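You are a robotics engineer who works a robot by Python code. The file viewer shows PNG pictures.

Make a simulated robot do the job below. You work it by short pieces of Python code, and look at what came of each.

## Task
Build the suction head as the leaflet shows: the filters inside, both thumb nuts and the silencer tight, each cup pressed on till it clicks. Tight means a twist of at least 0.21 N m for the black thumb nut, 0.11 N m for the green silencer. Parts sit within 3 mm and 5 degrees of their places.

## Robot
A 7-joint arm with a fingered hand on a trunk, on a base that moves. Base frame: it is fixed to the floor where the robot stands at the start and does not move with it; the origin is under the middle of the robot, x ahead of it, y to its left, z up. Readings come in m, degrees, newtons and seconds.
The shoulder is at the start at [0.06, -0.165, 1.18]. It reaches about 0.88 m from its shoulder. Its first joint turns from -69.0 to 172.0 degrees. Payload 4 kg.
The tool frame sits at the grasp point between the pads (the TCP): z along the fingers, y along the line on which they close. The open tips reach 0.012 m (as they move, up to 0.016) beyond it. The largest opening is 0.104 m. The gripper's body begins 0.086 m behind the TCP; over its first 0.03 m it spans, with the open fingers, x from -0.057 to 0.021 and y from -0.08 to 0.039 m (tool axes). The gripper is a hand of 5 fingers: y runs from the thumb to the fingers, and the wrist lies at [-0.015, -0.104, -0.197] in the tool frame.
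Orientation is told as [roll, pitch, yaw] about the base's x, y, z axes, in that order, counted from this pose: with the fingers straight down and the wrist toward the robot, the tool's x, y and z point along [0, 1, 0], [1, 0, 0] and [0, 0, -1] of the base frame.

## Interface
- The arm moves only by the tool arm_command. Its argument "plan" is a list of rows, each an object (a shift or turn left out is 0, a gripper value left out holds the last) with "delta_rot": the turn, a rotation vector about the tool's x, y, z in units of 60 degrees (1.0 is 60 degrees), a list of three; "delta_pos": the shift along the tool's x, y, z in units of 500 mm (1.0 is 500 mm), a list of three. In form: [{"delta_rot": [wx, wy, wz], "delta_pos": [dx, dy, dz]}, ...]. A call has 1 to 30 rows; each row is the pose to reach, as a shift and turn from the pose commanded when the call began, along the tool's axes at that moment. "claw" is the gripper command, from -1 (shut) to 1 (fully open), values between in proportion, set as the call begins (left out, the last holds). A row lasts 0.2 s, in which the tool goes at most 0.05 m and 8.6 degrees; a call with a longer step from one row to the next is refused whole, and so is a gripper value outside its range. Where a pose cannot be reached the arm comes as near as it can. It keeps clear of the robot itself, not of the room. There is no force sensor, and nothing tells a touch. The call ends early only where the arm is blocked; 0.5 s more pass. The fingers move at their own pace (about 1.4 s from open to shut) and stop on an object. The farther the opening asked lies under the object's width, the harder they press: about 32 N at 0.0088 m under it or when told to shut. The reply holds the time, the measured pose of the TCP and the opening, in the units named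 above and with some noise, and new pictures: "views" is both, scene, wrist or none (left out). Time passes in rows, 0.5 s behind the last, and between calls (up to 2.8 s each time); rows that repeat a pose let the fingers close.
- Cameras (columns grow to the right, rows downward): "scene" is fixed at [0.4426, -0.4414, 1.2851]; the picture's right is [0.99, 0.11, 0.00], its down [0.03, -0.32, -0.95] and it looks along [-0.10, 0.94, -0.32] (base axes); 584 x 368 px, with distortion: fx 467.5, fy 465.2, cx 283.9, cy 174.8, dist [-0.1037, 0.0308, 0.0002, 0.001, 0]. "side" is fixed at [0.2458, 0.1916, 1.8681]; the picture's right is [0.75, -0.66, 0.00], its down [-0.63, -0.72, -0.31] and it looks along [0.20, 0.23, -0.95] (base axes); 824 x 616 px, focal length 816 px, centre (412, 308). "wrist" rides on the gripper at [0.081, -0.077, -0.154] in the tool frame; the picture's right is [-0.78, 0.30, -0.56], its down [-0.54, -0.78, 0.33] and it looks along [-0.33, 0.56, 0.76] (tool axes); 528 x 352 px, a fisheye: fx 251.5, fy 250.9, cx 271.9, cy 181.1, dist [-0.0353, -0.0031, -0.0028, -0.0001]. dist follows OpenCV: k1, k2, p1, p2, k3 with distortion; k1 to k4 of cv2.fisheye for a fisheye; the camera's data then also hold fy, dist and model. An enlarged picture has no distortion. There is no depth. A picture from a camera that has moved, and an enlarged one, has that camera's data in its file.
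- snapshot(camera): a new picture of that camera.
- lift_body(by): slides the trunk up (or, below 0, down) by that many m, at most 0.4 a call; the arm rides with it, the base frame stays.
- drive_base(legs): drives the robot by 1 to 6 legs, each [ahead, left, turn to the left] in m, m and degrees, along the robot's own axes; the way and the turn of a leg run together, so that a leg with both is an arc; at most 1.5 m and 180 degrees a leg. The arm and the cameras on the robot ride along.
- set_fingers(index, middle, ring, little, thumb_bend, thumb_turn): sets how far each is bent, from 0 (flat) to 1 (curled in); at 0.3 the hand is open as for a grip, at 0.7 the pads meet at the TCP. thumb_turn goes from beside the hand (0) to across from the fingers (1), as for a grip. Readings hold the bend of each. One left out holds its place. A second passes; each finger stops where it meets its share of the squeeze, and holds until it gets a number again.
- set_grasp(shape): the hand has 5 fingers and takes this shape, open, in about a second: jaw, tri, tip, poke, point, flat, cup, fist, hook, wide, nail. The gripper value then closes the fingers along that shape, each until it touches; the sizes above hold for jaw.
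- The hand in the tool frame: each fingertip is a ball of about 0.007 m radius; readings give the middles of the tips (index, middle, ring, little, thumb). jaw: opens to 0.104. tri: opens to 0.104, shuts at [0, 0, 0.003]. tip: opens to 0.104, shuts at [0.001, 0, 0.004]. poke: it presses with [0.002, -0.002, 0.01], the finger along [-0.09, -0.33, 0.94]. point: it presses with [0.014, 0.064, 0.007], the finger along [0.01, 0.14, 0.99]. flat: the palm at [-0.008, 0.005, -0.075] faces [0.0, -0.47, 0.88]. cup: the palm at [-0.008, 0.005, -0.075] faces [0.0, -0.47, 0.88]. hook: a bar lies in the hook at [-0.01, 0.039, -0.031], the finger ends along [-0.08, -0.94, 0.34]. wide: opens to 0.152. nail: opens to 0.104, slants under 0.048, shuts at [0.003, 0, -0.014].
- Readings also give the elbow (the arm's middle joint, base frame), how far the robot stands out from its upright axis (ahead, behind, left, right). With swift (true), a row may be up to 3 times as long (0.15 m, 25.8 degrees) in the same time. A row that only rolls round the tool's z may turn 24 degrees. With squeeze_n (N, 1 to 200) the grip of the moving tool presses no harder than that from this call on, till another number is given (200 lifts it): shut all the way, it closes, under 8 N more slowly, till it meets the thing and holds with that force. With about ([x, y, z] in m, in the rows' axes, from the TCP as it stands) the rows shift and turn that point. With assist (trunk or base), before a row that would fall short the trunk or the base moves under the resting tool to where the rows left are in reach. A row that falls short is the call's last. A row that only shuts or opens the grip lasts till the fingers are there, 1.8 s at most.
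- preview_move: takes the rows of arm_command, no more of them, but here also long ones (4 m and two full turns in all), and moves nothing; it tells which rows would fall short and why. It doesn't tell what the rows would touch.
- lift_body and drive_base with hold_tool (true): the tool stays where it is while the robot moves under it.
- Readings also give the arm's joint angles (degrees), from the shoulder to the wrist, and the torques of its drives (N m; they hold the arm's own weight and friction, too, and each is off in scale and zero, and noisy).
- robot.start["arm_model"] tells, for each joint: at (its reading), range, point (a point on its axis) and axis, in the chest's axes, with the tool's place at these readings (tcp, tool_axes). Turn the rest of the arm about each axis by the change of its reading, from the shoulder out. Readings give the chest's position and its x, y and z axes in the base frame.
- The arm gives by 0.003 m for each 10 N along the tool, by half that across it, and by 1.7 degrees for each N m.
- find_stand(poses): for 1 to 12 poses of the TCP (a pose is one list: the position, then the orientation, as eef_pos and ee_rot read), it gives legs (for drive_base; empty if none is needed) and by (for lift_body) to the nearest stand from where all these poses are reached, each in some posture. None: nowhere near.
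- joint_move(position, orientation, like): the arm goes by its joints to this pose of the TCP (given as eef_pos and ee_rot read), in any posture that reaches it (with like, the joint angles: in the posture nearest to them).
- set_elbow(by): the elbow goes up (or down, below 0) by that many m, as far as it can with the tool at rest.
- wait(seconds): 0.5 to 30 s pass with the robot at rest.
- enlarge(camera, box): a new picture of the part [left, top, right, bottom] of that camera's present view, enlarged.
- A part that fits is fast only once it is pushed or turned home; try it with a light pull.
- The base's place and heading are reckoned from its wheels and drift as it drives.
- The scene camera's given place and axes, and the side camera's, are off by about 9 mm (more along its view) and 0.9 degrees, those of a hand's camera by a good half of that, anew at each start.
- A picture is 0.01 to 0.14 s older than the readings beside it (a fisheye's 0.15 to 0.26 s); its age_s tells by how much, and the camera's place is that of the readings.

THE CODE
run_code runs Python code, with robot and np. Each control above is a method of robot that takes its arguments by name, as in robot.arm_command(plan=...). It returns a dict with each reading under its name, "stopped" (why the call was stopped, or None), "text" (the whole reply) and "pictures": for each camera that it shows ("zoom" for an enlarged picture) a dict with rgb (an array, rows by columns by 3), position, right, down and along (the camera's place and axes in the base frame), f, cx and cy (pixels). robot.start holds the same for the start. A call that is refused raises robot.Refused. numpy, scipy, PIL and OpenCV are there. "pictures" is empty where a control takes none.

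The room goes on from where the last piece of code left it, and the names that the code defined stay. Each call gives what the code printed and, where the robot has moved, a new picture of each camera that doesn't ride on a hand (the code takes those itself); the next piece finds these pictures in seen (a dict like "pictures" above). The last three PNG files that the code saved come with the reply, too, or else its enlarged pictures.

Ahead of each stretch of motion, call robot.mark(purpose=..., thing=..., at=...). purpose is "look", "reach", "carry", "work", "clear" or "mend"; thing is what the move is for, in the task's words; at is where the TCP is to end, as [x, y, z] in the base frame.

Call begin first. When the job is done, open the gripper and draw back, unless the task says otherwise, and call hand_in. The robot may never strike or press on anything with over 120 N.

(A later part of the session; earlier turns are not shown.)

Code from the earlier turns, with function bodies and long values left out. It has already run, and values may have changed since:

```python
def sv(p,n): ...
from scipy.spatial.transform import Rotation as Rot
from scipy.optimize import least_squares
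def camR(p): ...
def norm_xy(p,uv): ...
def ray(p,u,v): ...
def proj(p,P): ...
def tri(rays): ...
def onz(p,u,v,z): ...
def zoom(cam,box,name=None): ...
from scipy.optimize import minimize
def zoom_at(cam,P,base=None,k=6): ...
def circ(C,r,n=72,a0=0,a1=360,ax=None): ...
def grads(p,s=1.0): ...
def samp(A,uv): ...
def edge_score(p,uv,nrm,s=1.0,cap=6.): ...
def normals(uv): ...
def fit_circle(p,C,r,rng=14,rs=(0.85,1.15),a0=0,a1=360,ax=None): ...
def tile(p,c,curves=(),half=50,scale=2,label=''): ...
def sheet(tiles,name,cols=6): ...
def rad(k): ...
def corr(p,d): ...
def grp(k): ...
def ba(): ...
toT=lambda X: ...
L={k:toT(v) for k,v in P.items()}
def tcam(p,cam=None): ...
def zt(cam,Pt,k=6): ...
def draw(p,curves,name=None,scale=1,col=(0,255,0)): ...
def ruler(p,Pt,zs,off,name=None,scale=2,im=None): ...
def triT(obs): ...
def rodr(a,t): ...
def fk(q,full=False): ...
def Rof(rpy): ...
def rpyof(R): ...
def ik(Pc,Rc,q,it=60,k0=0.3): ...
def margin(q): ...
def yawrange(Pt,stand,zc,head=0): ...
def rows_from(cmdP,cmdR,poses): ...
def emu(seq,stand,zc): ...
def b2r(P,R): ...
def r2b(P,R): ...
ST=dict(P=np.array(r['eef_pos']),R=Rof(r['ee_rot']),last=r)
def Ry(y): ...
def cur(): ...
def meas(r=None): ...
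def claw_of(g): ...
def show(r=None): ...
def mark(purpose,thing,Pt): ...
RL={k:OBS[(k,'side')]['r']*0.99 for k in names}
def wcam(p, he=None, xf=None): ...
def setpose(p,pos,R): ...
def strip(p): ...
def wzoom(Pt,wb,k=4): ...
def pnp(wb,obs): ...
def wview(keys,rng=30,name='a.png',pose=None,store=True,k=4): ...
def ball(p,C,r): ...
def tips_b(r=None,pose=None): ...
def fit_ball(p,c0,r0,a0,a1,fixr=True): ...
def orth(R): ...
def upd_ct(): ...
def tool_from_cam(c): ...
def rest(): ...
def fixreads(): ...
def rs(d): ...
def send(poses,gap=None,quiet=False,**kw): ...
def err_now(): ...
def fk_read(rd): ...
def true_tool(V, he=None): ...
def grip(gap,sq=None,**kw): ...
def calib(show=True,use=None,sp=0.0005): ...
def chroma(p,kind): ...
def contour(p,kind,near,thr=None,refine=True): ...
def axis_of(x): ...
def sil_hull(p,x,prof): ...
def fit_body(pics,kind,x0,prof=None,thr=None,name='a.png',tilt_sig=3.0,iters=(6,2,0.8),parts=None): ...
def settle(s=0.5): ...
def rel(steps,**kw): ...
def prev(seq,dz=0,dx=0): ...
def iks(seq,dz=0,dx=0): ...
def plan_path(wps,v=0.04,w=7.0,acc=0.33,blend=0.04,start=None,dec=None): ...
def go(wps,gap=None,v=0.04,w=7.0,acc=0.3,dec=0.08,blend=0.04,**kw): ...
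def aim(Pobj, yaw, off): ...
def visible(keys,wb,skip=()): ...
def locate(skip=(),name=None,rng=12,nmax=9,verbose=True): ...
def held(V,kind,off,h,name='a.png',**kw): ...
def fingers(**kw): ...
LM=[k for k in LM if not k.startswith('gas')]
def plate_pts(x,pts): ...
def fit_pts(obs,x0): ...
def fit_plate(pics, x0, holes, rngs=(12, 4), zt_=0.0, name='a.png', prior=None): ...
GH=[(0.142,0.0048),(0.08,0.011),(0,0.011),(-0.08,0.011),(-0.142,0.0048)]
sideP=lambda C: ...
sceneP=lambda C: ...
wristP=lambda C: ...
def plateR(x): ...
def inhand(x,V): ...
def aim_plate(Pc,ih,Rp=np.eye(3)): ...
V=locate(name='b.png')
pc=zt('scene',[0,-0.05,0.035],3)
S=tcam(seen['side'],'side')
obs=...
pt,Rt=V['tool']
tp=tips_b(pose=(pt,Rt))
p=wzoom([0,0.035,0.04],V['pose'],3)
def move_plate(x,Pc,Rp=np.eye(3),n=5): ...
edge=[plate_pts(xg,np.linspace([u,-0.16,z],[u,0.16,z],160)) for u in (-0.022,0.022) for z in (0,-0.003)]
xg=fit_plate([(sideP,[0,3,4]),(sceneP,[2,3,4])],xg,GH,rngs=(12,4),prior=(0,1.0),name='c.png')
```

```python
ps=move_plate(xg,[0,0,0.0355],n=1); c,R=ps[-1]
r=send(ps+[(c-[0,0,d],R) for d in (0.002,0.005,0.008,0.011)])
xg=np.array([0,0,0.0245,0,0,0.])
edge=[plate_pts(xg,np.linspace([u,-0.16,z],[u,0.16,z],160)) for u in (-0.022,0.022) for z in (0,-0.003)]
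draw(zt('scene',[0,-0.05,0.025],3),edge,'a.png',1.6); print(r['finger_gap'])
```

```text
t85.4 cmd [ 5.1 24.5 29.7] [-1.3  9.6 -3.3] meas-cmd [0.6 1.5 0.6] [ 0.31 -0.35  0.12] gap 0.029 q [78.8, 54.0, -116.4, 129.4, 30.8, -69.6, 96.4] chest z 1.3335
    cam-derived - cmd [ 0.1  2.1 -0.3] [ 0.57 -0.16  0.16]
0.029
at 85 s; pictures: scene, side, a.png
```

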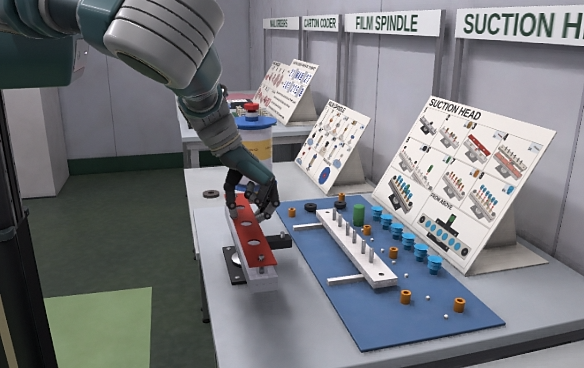

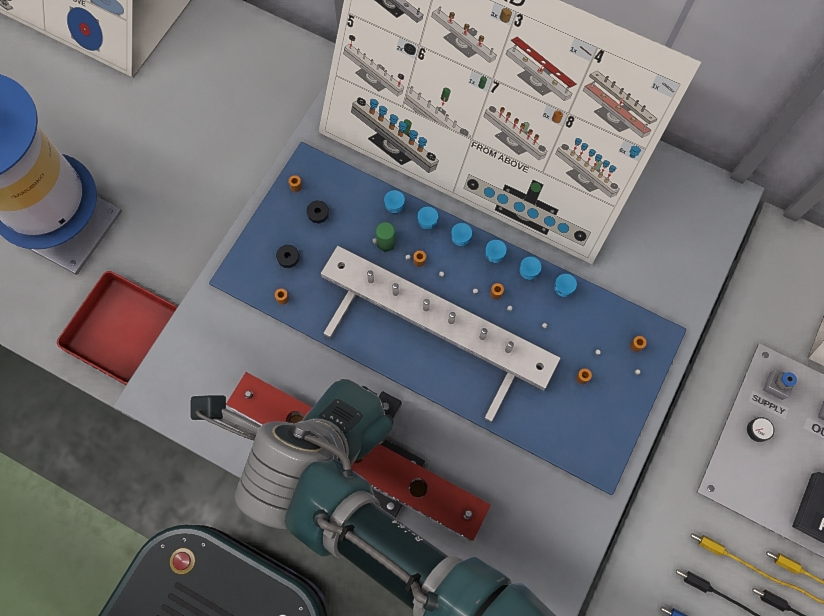

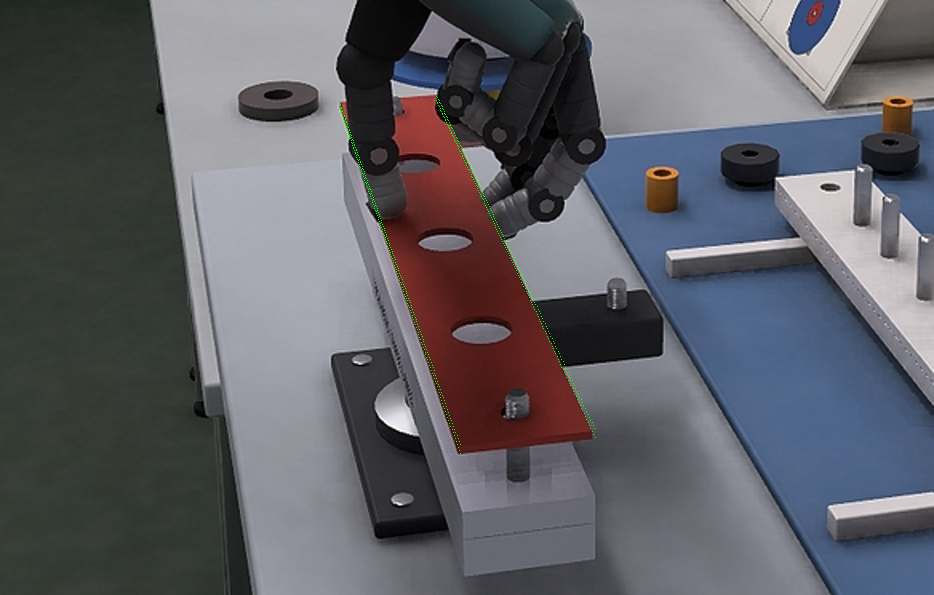

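```python
r=rel([[0,0,-3],[0,0,-7],[0,0,-11],[0,0,-14],[0,0,-16.5]])
xg=np.array([0,0,0.008,0,0,0.])
edge=[plate_pts(xg,np.linspace([u,-0.16,z],[u,0.16,z],160)) for u in (-0.022,0.022) for z in (0,-0.003)]
draw(zt('scene',[0,-0.05,0.015],3),edge,'a.png',1.3)
mark('clear','gasket',cur()[0]); r=grip(0.062)
xg=np.array([0,0,0.003,0,0,0.])
edge=[plate_pts(xg,np.linspace([u,-0.16,z],[u,0.16,z],160)) for u in (-0.022,0.022) for z in (0,-0.003)]
draw(zt('scene',[0,-0.05,0.015],3),edge,'b.png',1.6)
```

```text
t86.7 cmd [ 5.1 24.5 13.2] [-1.3  9.6 -3.3] meas-cmd [1.6 0.8 3. ] [ 0.2  -0.44  0.14] gap 0.029 q [76.7, 53.2, -116.6, 127.6, 28.8, -68.7, 96.9] chest z 1.3344
    cam-derived - cmd [0.5 2.9 0.7] [ 0.46 -0.08  0.23]
t88.4 gap 0.0607 bend [0.46, 0.46, 0.96, 0.97, 0.47, 1.0] tips [[9.3, 37.6, 4.4], [-8.9, 38.1, 4.1], [0.7, -38.6, 3.6]]
at 88 s; pictures: scene, side, a.png, b.png
```

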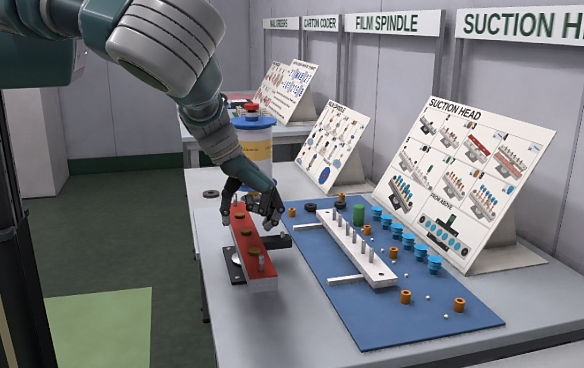

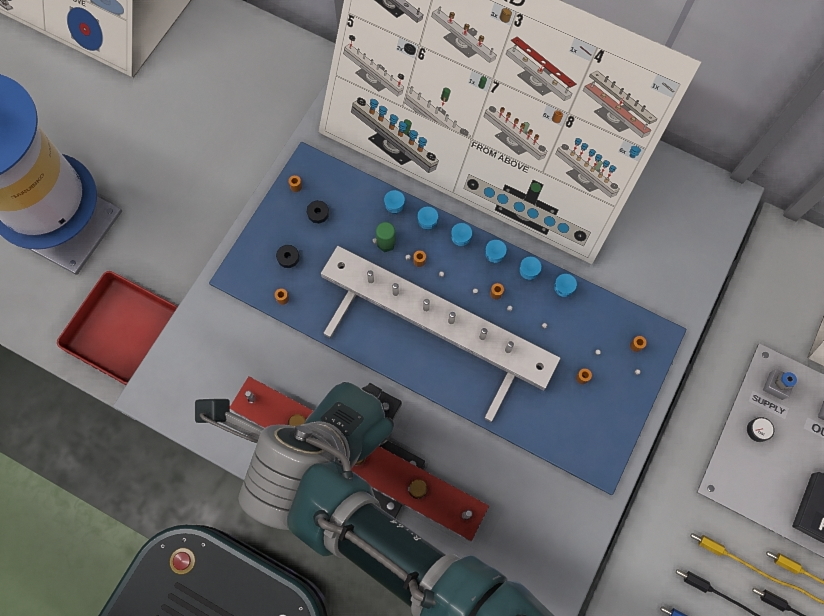

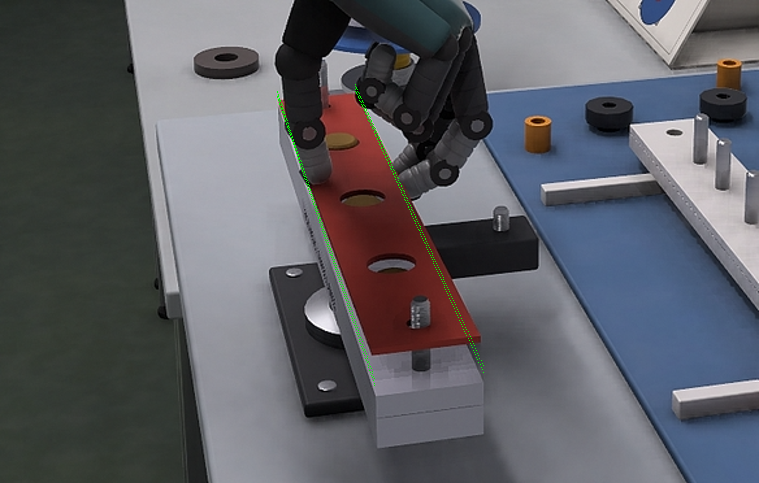

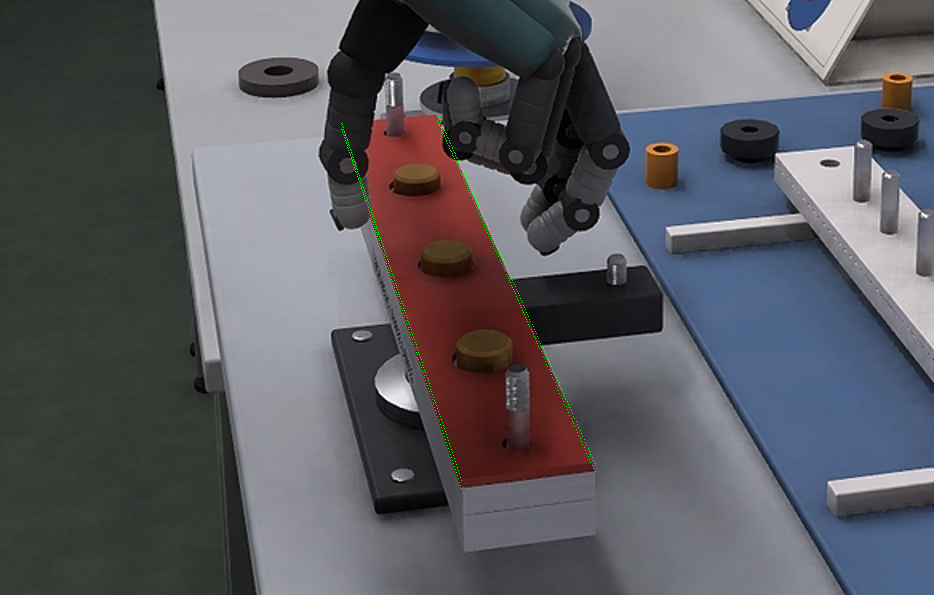

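```python
CH=[(0.142,0.0049),(-0.142,0.0049)]
xc=fit_plate([(sideP,[0,1]),(sceneP,[0,1])],np.array([0.2069,0,-0.0319,0,0,0]),CH,rngs=(6,),prior=(0,0.1),name=None)
E=np.array([0.0006,0.0008,-0.0006]); ER=Rot.from_rotvec(np.radians([0.45,0.03,0.28])).as_matrix()
pg,Rg=aim([xc[0],-0.008,-0.0405],0,[0,0,0.003]); mark('reach','cover plate',pg)
c0,R0_=cur()
r=go([(c0+[0,0,0.04],R0_),([pg[0],pg[1],0.05],Rg),(pg,Rg)],gap=0.058,blend=[0.025,0.035]); settle()
V=locate(); pt,Rt=V['tool']; tp=tips_b(pose=(pt,Rt))
for i in (0,1,4): print('tip in cover frame',i,np.round(plateR(xc).T@(tp[i]-xc[:3])*1000,1))
p=zt('scene',[0.207,-0.01,-0.02]); draw(p,[ball(p,tp[i],0.007) for i in (0,1,4)],'a.png',1.6)
```

```text
centre [206.99   0.12 -31.98] rx,ry,rz [-0.    0.    0.01] res mm [0.06 0.02 0.05 0.01]
t91.5 cmd [206.4  -8.8 -36.9] [-0.4 -0.  -0.3] meas-cmd [1.5 0.9 0.5] [0.09 0.19 0.06] gap 0.0577 q [74.5, 41.8, -113.0, 88.2, 31.9, -42.4, 83.0] chest z 1.3317
    cam-derived - cmd [ 1.3  1.7 -0.9] [0.3  0.33 0.21]
pnp shift [-0.08  0.75 -0.11] [ 0.001  0.009 -0.077] res {'covhL': 0.03, 'sl3': 0.08, 'cup2': 0.08, 'cup3': 0.06, 'cup1': 0.06, 'nutA': 0.04}
tool [206.75  -7.39 -38.28] [-0.11  0.28 -0.12] true-cmd [ 0.36  1.41 -1.38] [0.34 0.31 0.16] true-eef [-1.07  0.46 -1.64] true-cam [-0.69 -0.26 -0.24] maxres 0.08
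tip in cover frame 0 [ 35.5   1.3 -11. ]
tip in cover frame 1 [ 35.9 -16.  -10.4]
tip in cover frame 4 [-37.1  -7.1  -9.3]
at 92 s; pictures: scene, side, a.png
```

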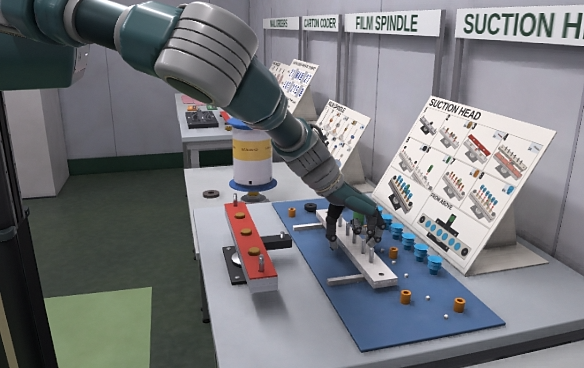

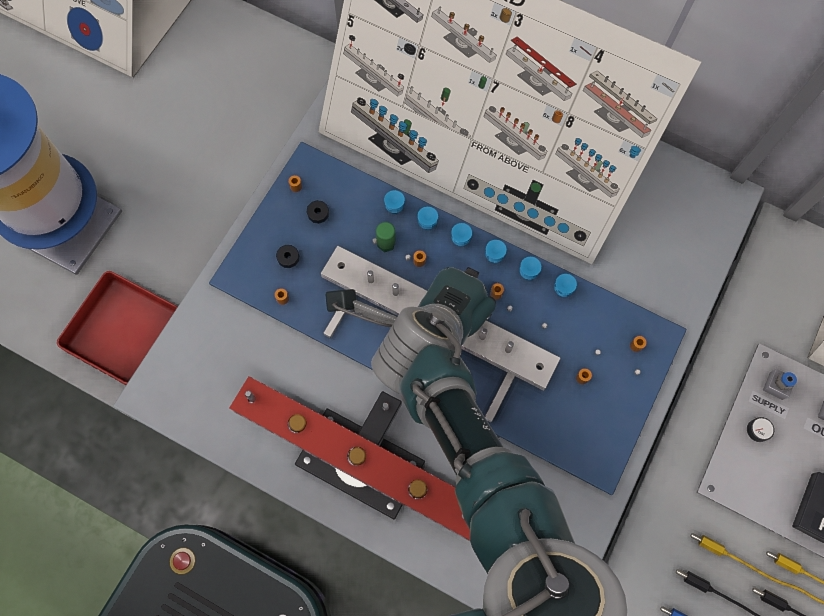

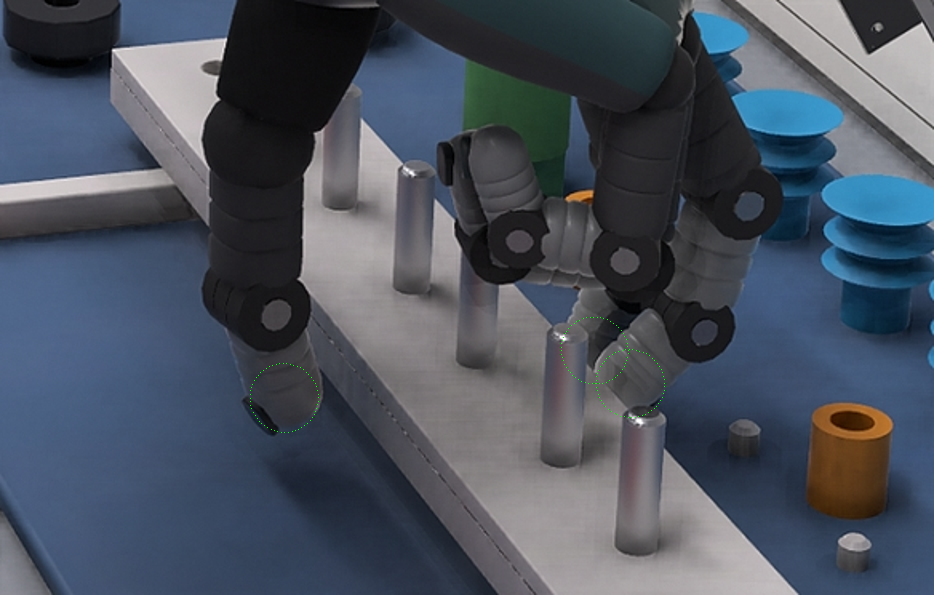

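```python
tq0=np.array(ST['last']['joint torques'])
r=grip(0.0,30)
c0,R0_=cur(); mark('carry','cover plate',[0,-0.008,0.012])
r=rel([[0,0,1.5],[0,0,5],[0,0,10],[0,0,14],[0,0,16]]); r=settle(); print(r['finger_gap'],r['bend'],np.array(r['joint torques'])-tq0)
LM=[k for k in LM if not k.startswith('cov')]
V=locate(); pt,Rt=V['tool']; tp=tips_b(pose=(pt,Rt))
xc[2]+=0.016
edge=lambda x,th=0.014:[plate_pts(x,np.linspace([u,-0.16,z],[u,0.16,z],160)) for u in (-0.022,0.022) for z in (0,-th)]+[plate_pts(x,np.linspace([-0.022,v,z],[0.022,v,z],22)) for v in (-0.16,0.16) for z in (0,-th)]
xc=fit_plate([(sideP,[0,1]),(sceneP,[0,1])],xc,CH,rngs=(30,4),prior=(0,0.1),name='c.png')
for i in (0,1,4): print('tip in cover frame',i,np.round(plateR(xc).T@(tp[i]-xc[:3])*1000,1))
draw(zt('scene',[0.207,-0.03,-0.01],3),edge(xc),'a.png',1.8)
```

```text
t93.5 gap 0.035 bend [0.55, 0.55, 0.98, 0.99, 0.56, 1.0] tips [[9.2, 26.6, 4.2], [-8.7, 25.6, 3.4], [0.0, -26.0, 3.5]]
t95.0 cmd [206.4  -8.8 -20.9] [-0.4 -0.  -0.3] meas-cmd [1.8 1.1 0.8] [0.2  0.29 0.06] gap 0.0337 q [76.3, 43.0, -112.6, 90.4, 33.7, -43.8, 81.5] chest z 1.3316
    cam-derived - cmd [2.  2.2 0.5] [0.3  0.31 0.17]
0.0337 [0.56, 0.56, 1.0, 1.0, 0.56, 1.0] [ 1.57 -0.17  1.2  -0.17 -0.19  0.12  0.02]
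pnp shift [ 0.35  0.89 -0.05] [ 0.296 -0.037  0.032] res {'sl3': 0.03, 'cup2': 0.04, 'cup3': 0.04, 'cup1': 0.05, 'nutA': 0.02}
tool [206.57  -7.63 -20.17] [-0.29  0.49 -0.24] true-cmd [0.18 1.17 0.73] [0.17 0.52 0.04] true-eef [-1.19 -0.24 -0.44] true-cam [-1.41 -1.28 -0.16] maxres 0.05
centre [206.62  -0.3  -15.18] rx,ry,rz [-1.5   0.    0.14] res mm [0.08 0.08 0.08 0.06]
tip in cover frame 0 [26.6  1.9 -9.4]
tip in cover frame 1 [ 26.1 -15.8  -9.8]
tip in cover frame 4 [-26.1  -7.   -8.4]
at 95 s; pictures: scene, side, c.png, a.png
```

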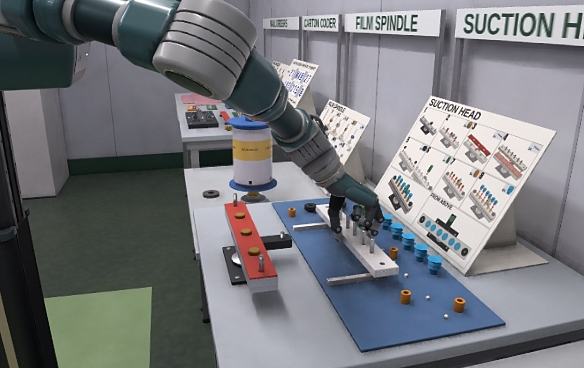

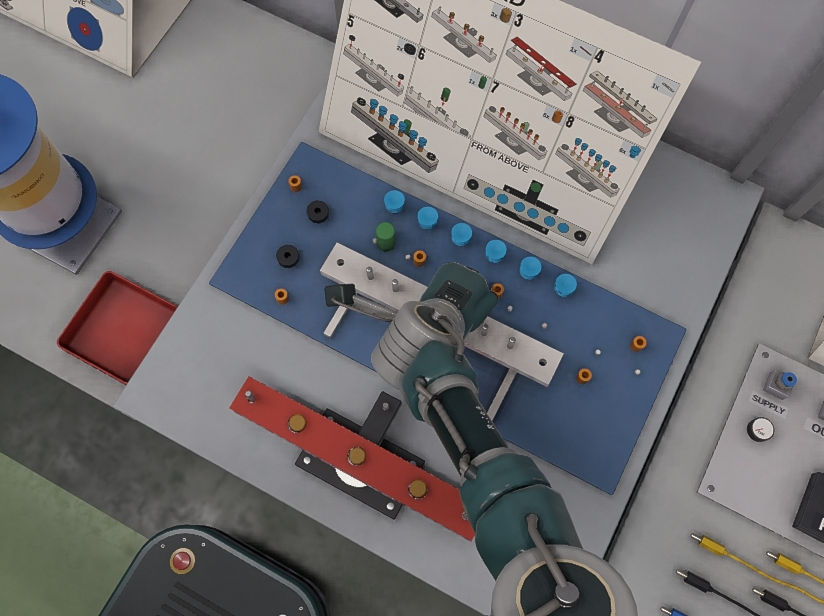

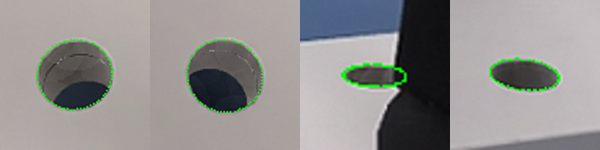

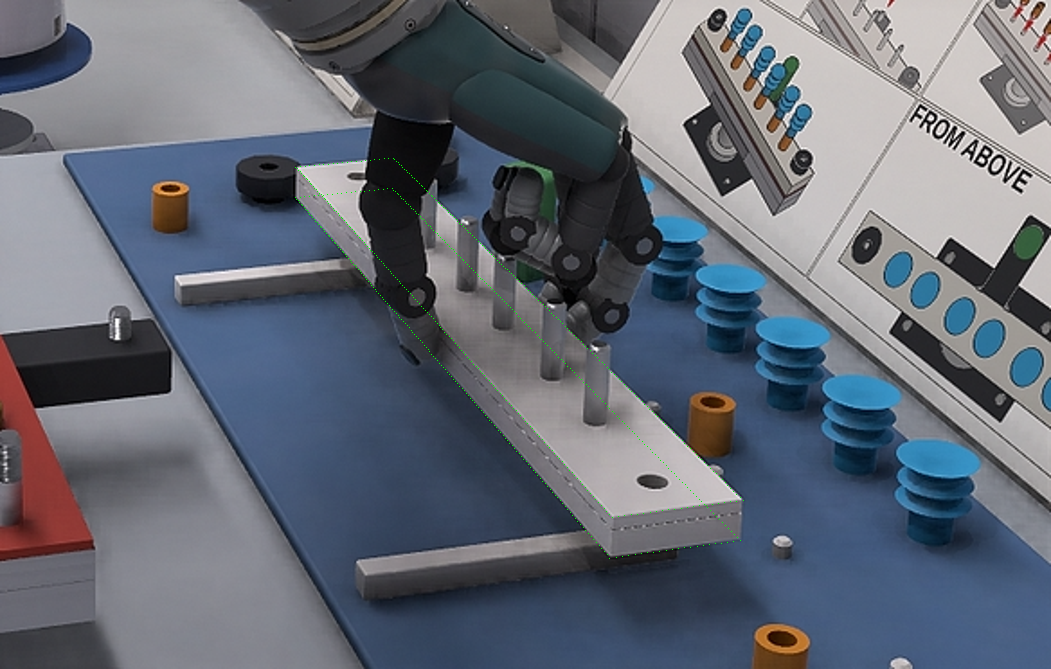

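```python
IH=inhand(xc,V); E=np.array([0.0003,0.0008,0.0])
pp,Rp=aim_plate([0,0,0.058],IH); print(pp,rpyof(Rp))
c0,R0_=cur()
r=go([([c0[0],c0[1],pp[2]+0.018],Rp),(pp+[0,0,0.018],Rp),(pp,Rp)],blend=[0.04,0.014],v=0.03,w=3,acc=0.2); r=settle(); print(r['finger_gap'],r['bend'])
V=locate(); pt,Rt=V['tool']
R_=Rt@IH[1]; e_=Rot.from_matrix(R_).as_euler('yxz'); xc=np.concatenate([pt+Rt@IH[0],[e_[1],e_[0],e_[2]]]); print(xc)
draw(zt('scene',[0,-0.05,0.045],3),edge(xc),'a.png',1.8)
xc=fit_plate([(sideP,[0,1]),(sceneP,[1]),(wristP,[0])],xc,CH,rngs=(24,4),prior=(0,0.1),name='c.png')
```

```text
[-0.0004 -0.008   0.0528] [ 0.7648  0.4659 -0.6528]
t98.9 cmd [-0.4 -8.  52.8] [ 0.8  0.5 -0.7] meas-cmd [-0.3  0.9  1.1] [ 0.08 -0.01 -0.07] gap 0.0337 q [77.9, 65.7, -117.2, 136.7, 17.3, -66.2, 95.0] chest z 1.3322
    cam-derived - cmd [-0.9  1.1  0.1] [0.21 0.11 0.02]
0.0337 [0.56, 0.56, 1.0, 1.0, 0.56, 1.0]
pnp shift [0.19 0.03 1.06] [-0.03   0.1   -0.039] res {'sl2': 0.11, 'nutB': 0.14, 'sl3': 0.09, 'nutA': 0.03, 'sl4': 0.13, 'cup2': 0.08, 'cup3': 0.08, 'cup1': 0.07, 'cup4': 0.08}
tool [-0.67 -6.97 52.16] [ 1.07  0.6  -0.61] true-cmd [-0.31  1.02 -0.66] [0.31 0.13 0.04] true-eef [-0.05  0.   -1.75] true-cam [ 0.59 -0.21 -0.9 ] maxres 0.14
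[-0.0006  0.0002  0.0573 -0.0025  0.0018 -0.0041]
centre [-0.57  0.78 57.48] rx,ry,rz [-1.08  0.   -0.18] res mm [0.08 0.07 0.02 0.05]
at 99 s; pictures: scene, side, a.png, c.png
```

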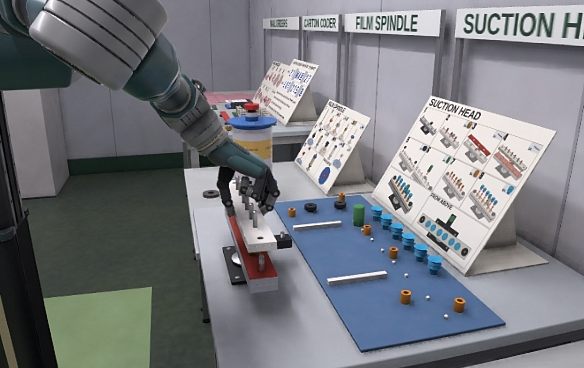

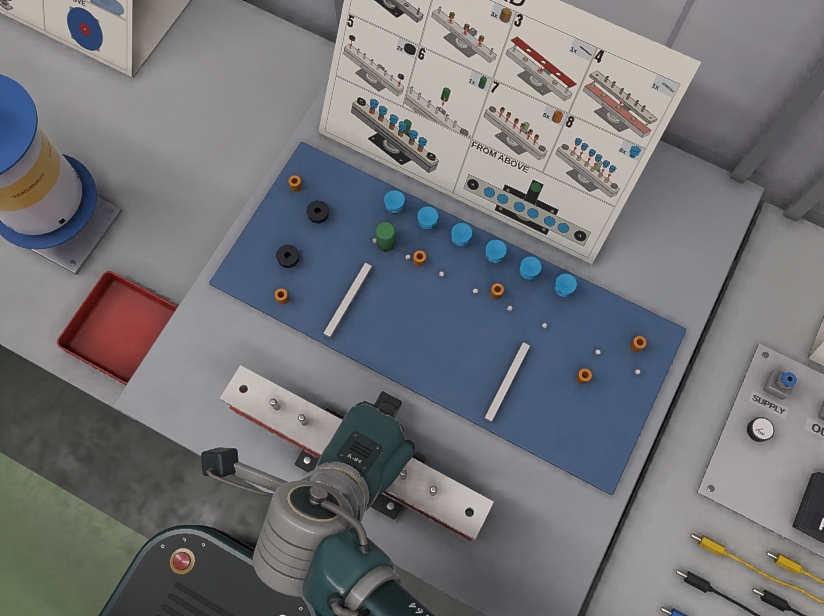

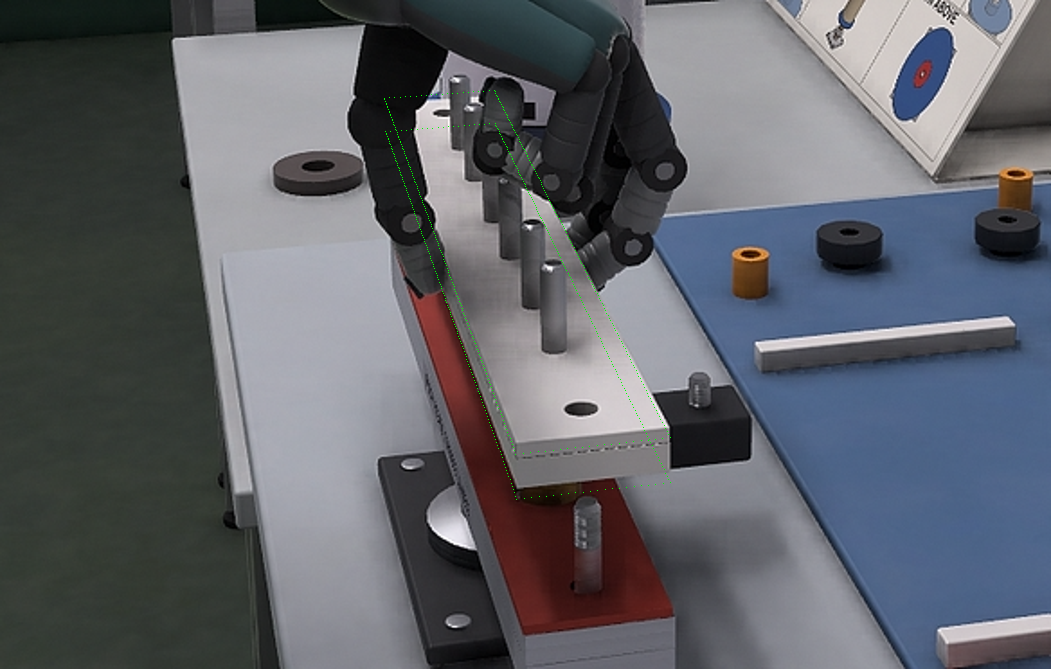

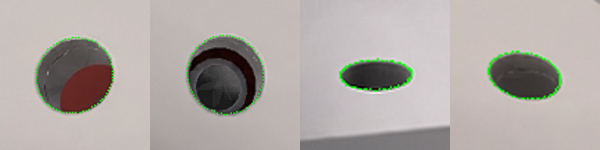

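```python
r=send(move_plate(xc,[0,0,0.0485],Rot.from_euler('x',0.25,degrees=True).as_matrix(),n=4)); settle()
V=locate()
xc=fit_plate([(sideP,[0,1]),(sceneP,[1]),(wristP,[0])],np.array([0,0,0.0485,0,0,0]),CH,rngs=(14,4),prior=(0,0.1),name='c.png')
for s_ in (0.142,-0.142): print(np.round(plate_pts(xc,[[0,s_,-0.014]])[0]*1000,2))
```

```text
t100.6 cmd [ 0.2 -8.7 43.6] [ 2.1  0.5 -0.5] meas-cmd [1.6 0.8 0.5] [-0.25 -0.12 -0.26] gap 0.0336 q [76.3, 66.0, -117.3, 135.3, 15.5, -63.8, 95.9] chest z 1.3322
    cam-derived - cmd [ 1.  2. -1.] [ 0.08 -0.   -0.16]
pnp shift [ 1.66  1.05 -0.3 ] [0.001 0.095 0.013] res {'sl2': 0.07, 'nutB': 0.12, 'sl3': 0.08, 'nutA': 0.03, 'sl4': 0.13, 'cup2': 0.08, 'cup3': 0.07, 'cup1': 0.09, 'cup4': 0.08}
tool [ 0.48 -8.06 43.36] [ 2.25  0.53 -0.54] true-cmd [ 0.24  0.6  -0.28] [ 0.16  0.05 -0.09] true-eef [-1.2  -0.33 -0.85] true-cam [-0.59 -1.54  0.58] maxres 0.13
centre [ 0.85  0.02 48.41] rx,ry,rz [-0.08  0.   -0.56] res mm [0.1  0.02 0.   0.05]
[  2.23 141.99  34.21]
[  -0.53 -141.99   34.61]
at 101 s; pictures: scene, side, c.png
```

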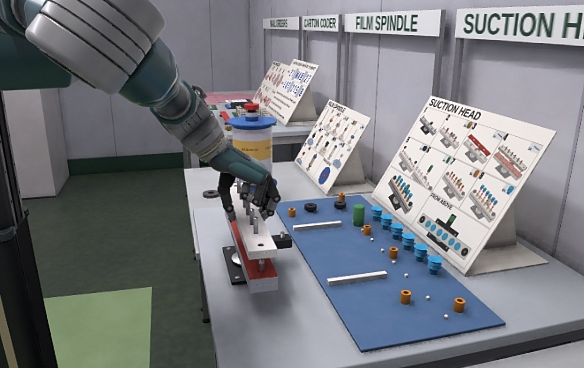

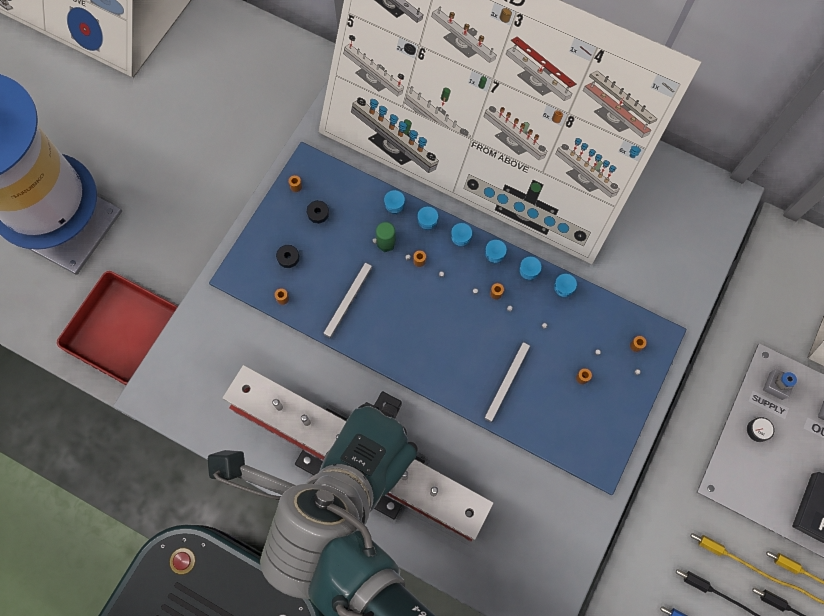

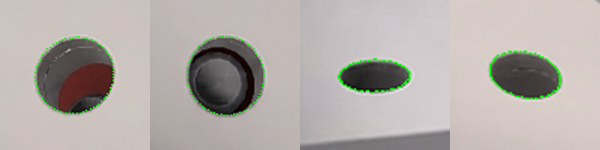

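```python
ps=move_plate(xc,[0.0002,0,0.0475],Rot.from_euler('x',0.1,degrees=True).as_matrix(),n=2); c,R=ps[-1]
r=send(ps+[(c-[0,0,d],R) for d in (0.0015,0.004,0.007,0.010)]); settle()
V=locate()
xc=fit_plate([(sideP,[0,1]),(sceneP,[1]),(wristP,[0])],np.array([0,0,0.0375,0,0,0]),CH,rngs=(14,4),prior=(0,0.1),name='c.png')
for s_ in (0.142,-0.142): print(np.round(plate_pts(xc,[[0,s_,-0.014]])[0]*1000,2))
draw(zt('scene',[0,-0.05,0.035],3),edge(xc),'a.png',1.5)
```

```text
t102.6 cmd [-0.3 -8.7 32.7] [2.3 0.5 0.1] meas-cmd [1.  1.  1.6] [ 0.27 -0.12 -0.02] gap 0.0336 q [74.7, 65.9, -117.5, 134.0, 13.6, -61.8, 96.2] chest z 1.3322
    cam-derived - cmd [1.1 1.5 0.7] [0.41 0.06 0.08]
pnp shift [-0.51  1.42  0.79] [-0.064  0.007 -0.04 ] res {'sl2': 0.09, 'nutB': 0.2, 'sl3': 0.09, 'sl4': 0.03, 'nutA': 0.04, 'cup2': 0.04, 'cup3': 0.04, 'cup1': 0.19, 'cup4': 0.13}
tool [ 0.17 -7.63 32.32] [2.74 0.45 0.19] true-cmd [ 0.49  1.03 -0.39] [ 0.47 -0.03  0.08] true-eef [-0.47  0.03 -2.19] true-cam [-0.67 -0.44 -1.36] maxres 0.20
centre [ 0.26  0.01 38.06] rx,ry,rz [ 0.45 -0.    0.18] res mm [0.06 0.06 0.04 0.07]
[ -0.19 142.11  25.18]
[   0.7  -141.88   22.94]
at 103 s; pictures: scene, side, c.png, a.png
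```

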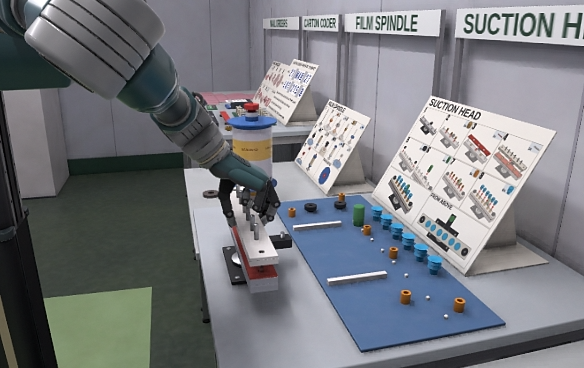

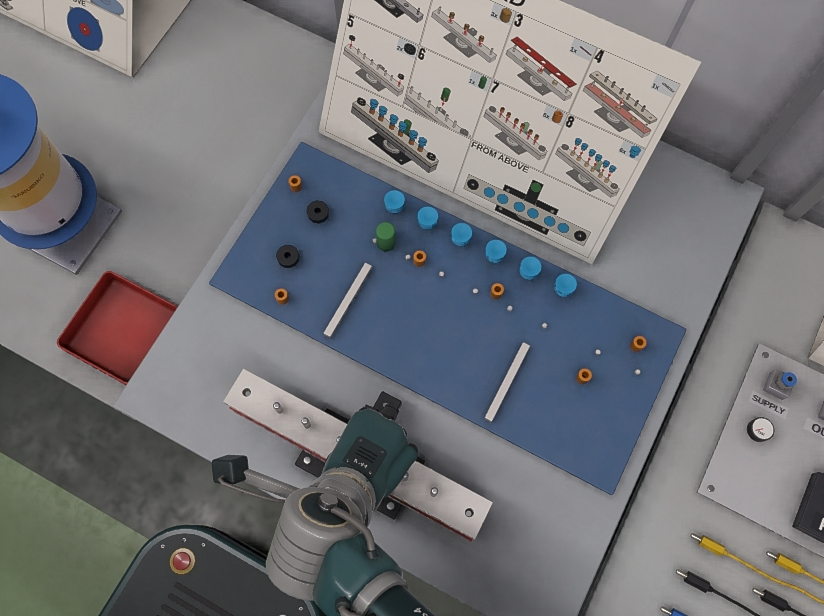

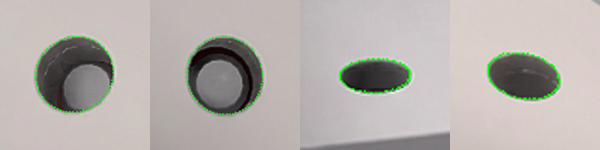

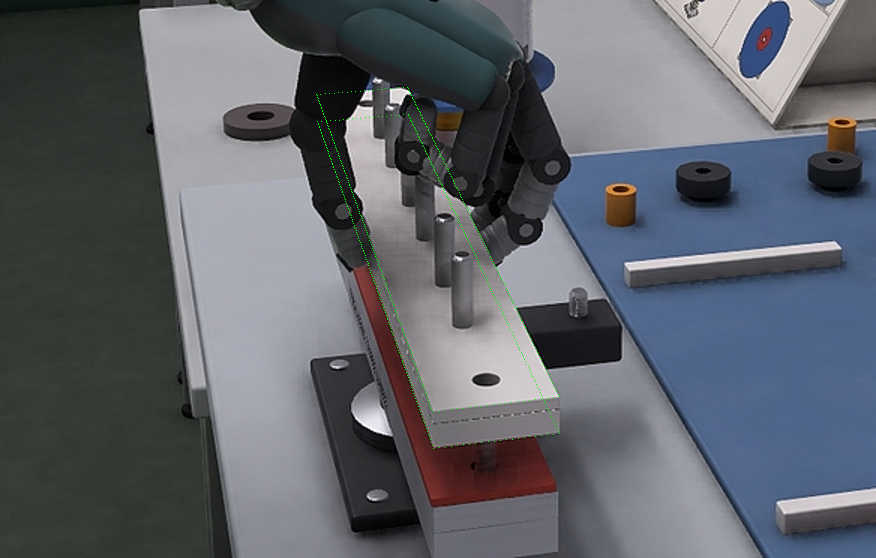

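```python
ps=move_plate(xc,[0.0001,0,0.0178],n=7)
r=send(ps); print(r['finger_gap'])
mark('clear','cover plate',cur()[0]); r=grip(0.058)
V=locate()
xc=fit_plate([(sideP,[0,1]),(sceneP,[1]),(wristP,[0])],np.array([0,0,0.017,0,0,0]),CH,rngs=(8,3),prior=(0,0.1),name='c.png')
draw(zt('scene',[0,-0.05,0.02],3),edge(np.array([0,0,0.017,0,0,0])),'a.png',1.8)
w=robot.snapshot(camera='wrist'); p=wzoom([0,0.1,0.01],V['pose'],2.2); sv(p,'b.png')
```

```text
t105.0 cmd [-0.5 -8.7 12.5] [ 1.8  0.5 -0.1] meas-cmd [-0.2  0.5  1.4] [0.22 0.08 0.06] gap 0.0336 q [73.9, 64.0, -119.8, 131.8, 10.7, -61.3, 98.8] chest z 1.3298
    cam-derived - cmd [0.  1.6 0.5] [0.39 0.2  0.24]
0.0336
t106.5 gap 0.0587 bend [0.48, 0.48, 0.96, 0.97, 0.47, 1.0] tips [[9.2, 35.7, 3.6], [-8.9, 35.6, 4.3], [0.0, -37.4, 2.6]]
pnp shift [-0.13  2.08  1.4 ] [-0.115  0.013 -0.096] res {'sl2': 0.07, 'nutB': 0.08, 'sl3': 0.07, 'sl4': 0.03, 'cup2': 0.12, 'cup3': 0.12, 'cup4': 0.06}
tool [-0.78 -8.01 10.58] [2.35 0.56 0.17] true-cmd [-0.27  0.7  -1.93] [0.53 0.08 0.25] true-eef [-0.94 -0.72 -2.53] true-cam [-0.6  -1.17 -1.84] maxres 0.12
centre [-0.67  0.17 16.35] rx,ry,rz [-0.16  0.   -0.  ] res mm [0.08 0.11 0.12 0.04]
at 106 s; pictures: scene, side, c.png, a.png, b.png
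```

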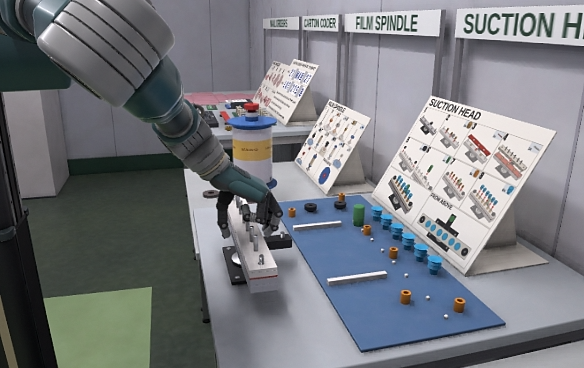

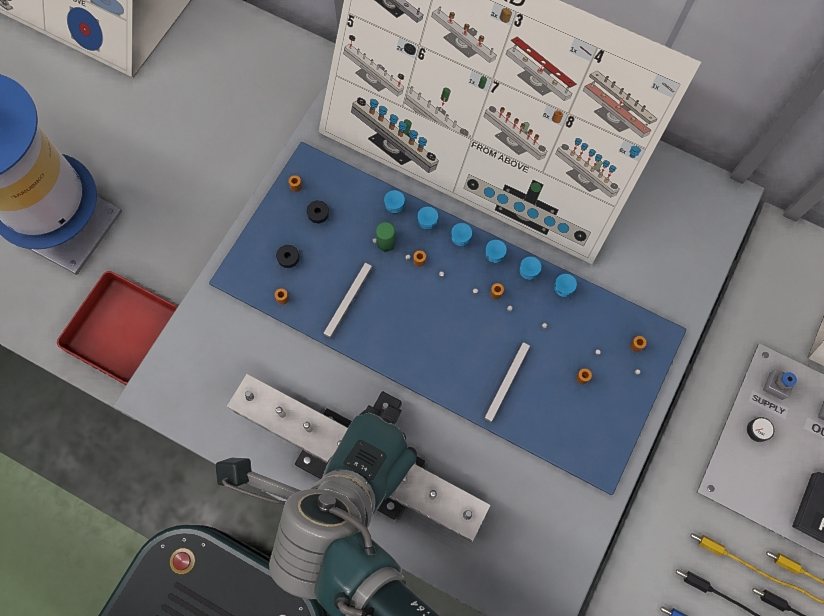

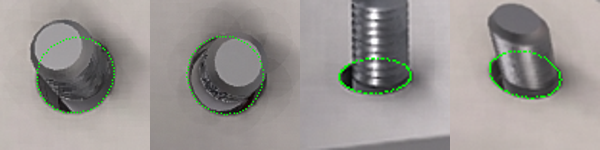

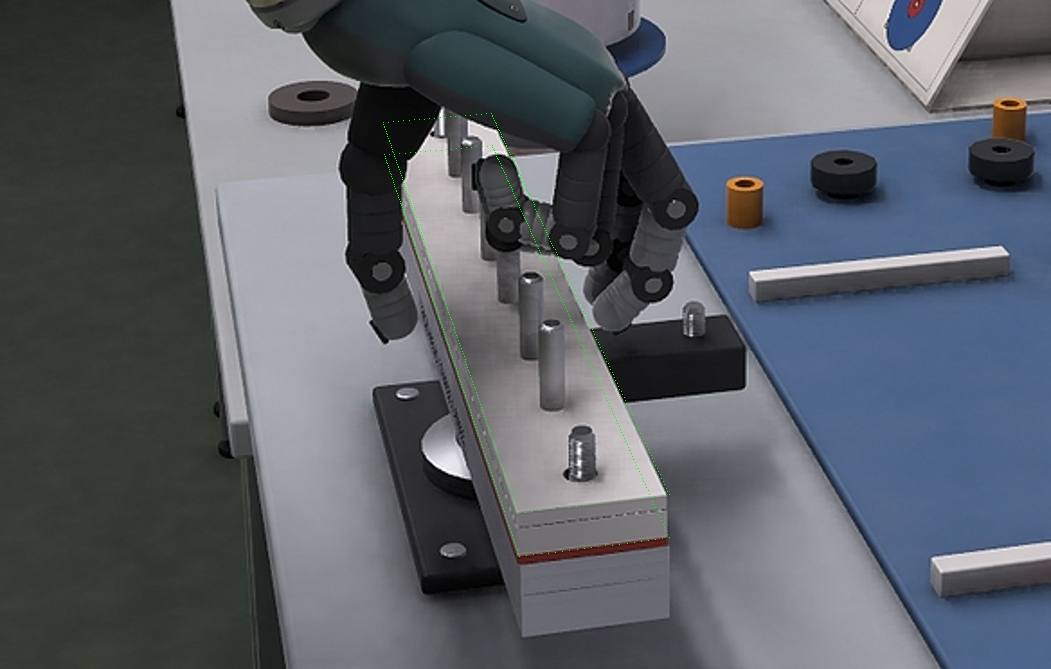

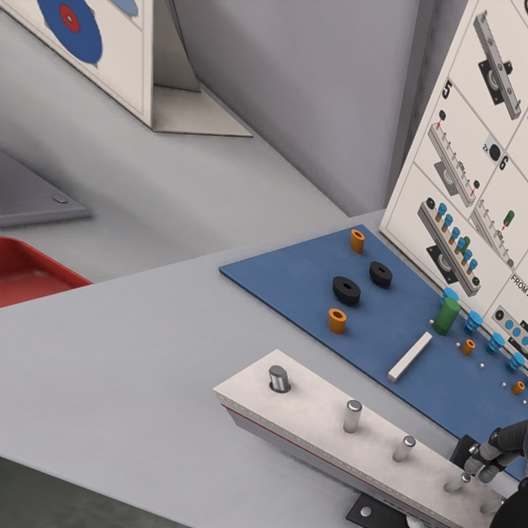

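```python
E=np.array([0.0005,0.0007,-0.0008]); ER=Rot.from_rotvec(np.radians([0.4,0.1,0.2])).as_matrix()
pg,Rg=aim([L['nutB'][0],L['nutB'][1],-0.0452],-10,[-0.0012,0.0,0.0035]); mark('reach','thumb nut',pg)
c0,R0_=cur()
print(prev([(c0+[0,0,0.065],R0_),([pg[0],pg[1],0.06],Rg),(pg,Rg)]))
r=go([(c0+[0,0,0.075],R0_),([pg[0],pg[1],0.06],Rg),(pg,Rg)],blend=[0.025,0.05],gap=0.058-0.0 if False else None)
```

```text
every row is in reach
t110.0 cmd [188.7 214.5 -40.9] [ -0.4  -0.2 -10.2] meas-cmd [1.  0.7 1.6] [ 0.23 -0.03 -0.12] gap 0.0584 q [69.9, 11.1, -108.4, 78.4, 32.6, -67.4, 101.4] chest z 1.3323
    cam-derived - cmd [ 1.1  2.8 -0.1] [ 0.46  0.11 -0.01]
at 110 s; pictures: scene, side
```

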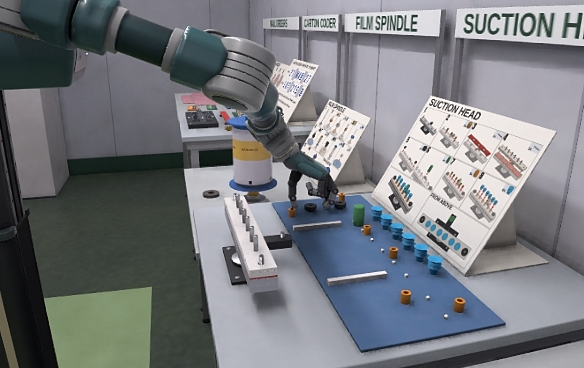

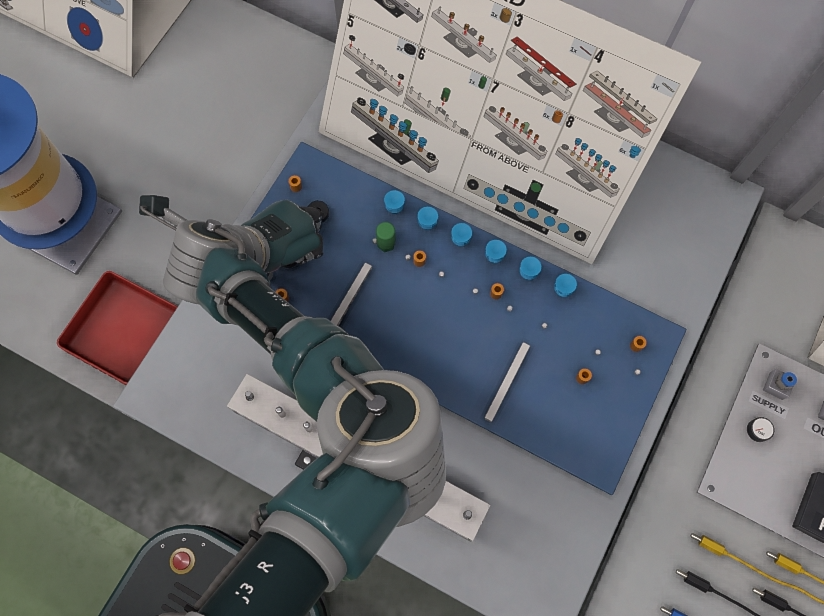

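```python
def pnp(wb,obs,sp=0.0015,sr=0.12):
    # priors from the given pose; rotation is about the TCP
    def res(d,full=True):
        q=corr(wb,d); R=camR(q); out=[]
        for X,xy in obs:
            v=R@(X-q['position']); out+=list((v[:2]/v[2]-xy)*v[2]*1000/np.sqrt(1+xy@xy))
        if full: out+=list(d[:3]/sp*0.08)+list(np.degrees(d[3:])/sr*0.08)
        return np.array(out)
    s=least_squares(res,np.zeros(6),x_scale=0.001,loss='soft_l1',f_scale=0.15); return corr(wb,s.x),s.x,res(s.x,False).reshape(-1,2)
def hull_curve(p,x,prof,step=2.0):
    H,u=sil_hull(p,np.array(x,float),prof); v=u[H.vertices]; v=np.vstack([v,v[:1]]); s=np.r_[0,np.cumsum(np.linalg.norm(np.diff(v,axis=0),axis=1))]
    t=np.arange(0,s[-1],max(step,s[-1]/150)); return np.stack([np.interp(t,s,v[:,0]),np.interp(t,s,v[:,1])],1)
def fit_shift(p,curves,rng=8):
    uv=np.vstack(curves); nr=np.vstack([normals(c) for c in curves])
    best=max((edge_score(p,uv+[du,dv],nr,1.5),du,dv) for du in np.arange(-rng,rng+1,2) for dv in np.arange(-rng,rng+1,2))
    x0=np.array(best[1:],float); x=minimize(lambda x:-edge_score(p,uv+x,nr,1.0),x0,method='Nelder-Mead',options=dict(initial_simplex=x0+np.vstack([np.zeros(2),np.eye(2)*0.8]),xatol=0.02,fatol=1e-4)).x
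    return x,uv+x
def fit_pin(p,top,h,rng=8,r=0.004,rt=0.0029,ch=0.0012):
    prof=[(r,-h),(r,-ch),(rt,0)]
    d,uv=fit_shift(p,[hull_curve(p,np.r_[top,0,0],prof),proj(p,circ(top,rt,30))],rng); return proj(p,top)[0]+d,uv
PIN={}
settle()
T=[]
for i,y in enumerate((98,62,18,-18,-62,-98)): PIN['n%d'%(i+1)]=dict(top=np.array([-0.00067,y/1000+0.0001,0.045]),h=0.028)
PIN['stL']=dict(top=np.array([0,0.142,0.031]),h=0.014); PIN['stR']=dict(top=np.array([0,-0.142,0.031]),h=0.014); PIN['stS']=dict(top=np.array([0.068,0,-0.001]),h=0.011)
for k,ks in (('n1','both'),('n2','both'),('stL','both'),('stR','both')):
    q=PIN[k]; rays=[]
    for cam in ('side','scene'):
        p=zt(cam,q['top']); c,uv=fit_pin(p,q['top'],q['h']); rays.append(ray(p,*c)); T.append(tile(p,uv.mean(0),[uv],half=60,scale=1.3,label=k))
    X,e=tri(rays); print(k,np.round(X*1000,2),np.round(np.array(e)*1000,2))
sheet(T,'c.png',8)
V=wview(['nutB','nutA','sl1'],rng=14,name=None); fixreads(); V['tool']=true_tool(V); pt,Rt=V['tool']; print('true-cmd',(pt-cur()[0])*1000,'nut top in tool',Rt.T@(L['nutB']-pt)*1000)
tp=tips_b(pose=(pt,Rt))
p=wzoom(pt,V['pose'],2.6); draw(p,[circ(L[k],RL[k]) for k in ('nutA','nutB','sl1','sl2')],'b.png',1.4)
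p=zt('scene',pt); draw(p,[ball(p,tp[i],0.007) for i in (0,1,4)]+[circ(L[k],RL[k]) for k in ('nutA','nutB','sl1','sl2')],'a.png',1.6)
```

```text
n1 [-0.73 97.95 45.12] [0.02 0.02]
n2 [-0.64 61.99 45.08] [0. 0.]
stL [ -0.01 141.94  30.96] [0.01 0.01]
stR [   0.07 -141.99   31.02] [0.07 0.07]
pnp shift [1.11 0.45 0.55] [-0.031 -0.058  0.033] res {'nutB': 0.05, 'nutA': 0.17, 'sl1': 0.08}
true-cmd [1.3717 1.4613 0.3809] nut top in tool [-2.1034 -0.7201  0.2998]
at 111 s; pictures: scene, side, c.png, b.png, a.png
```

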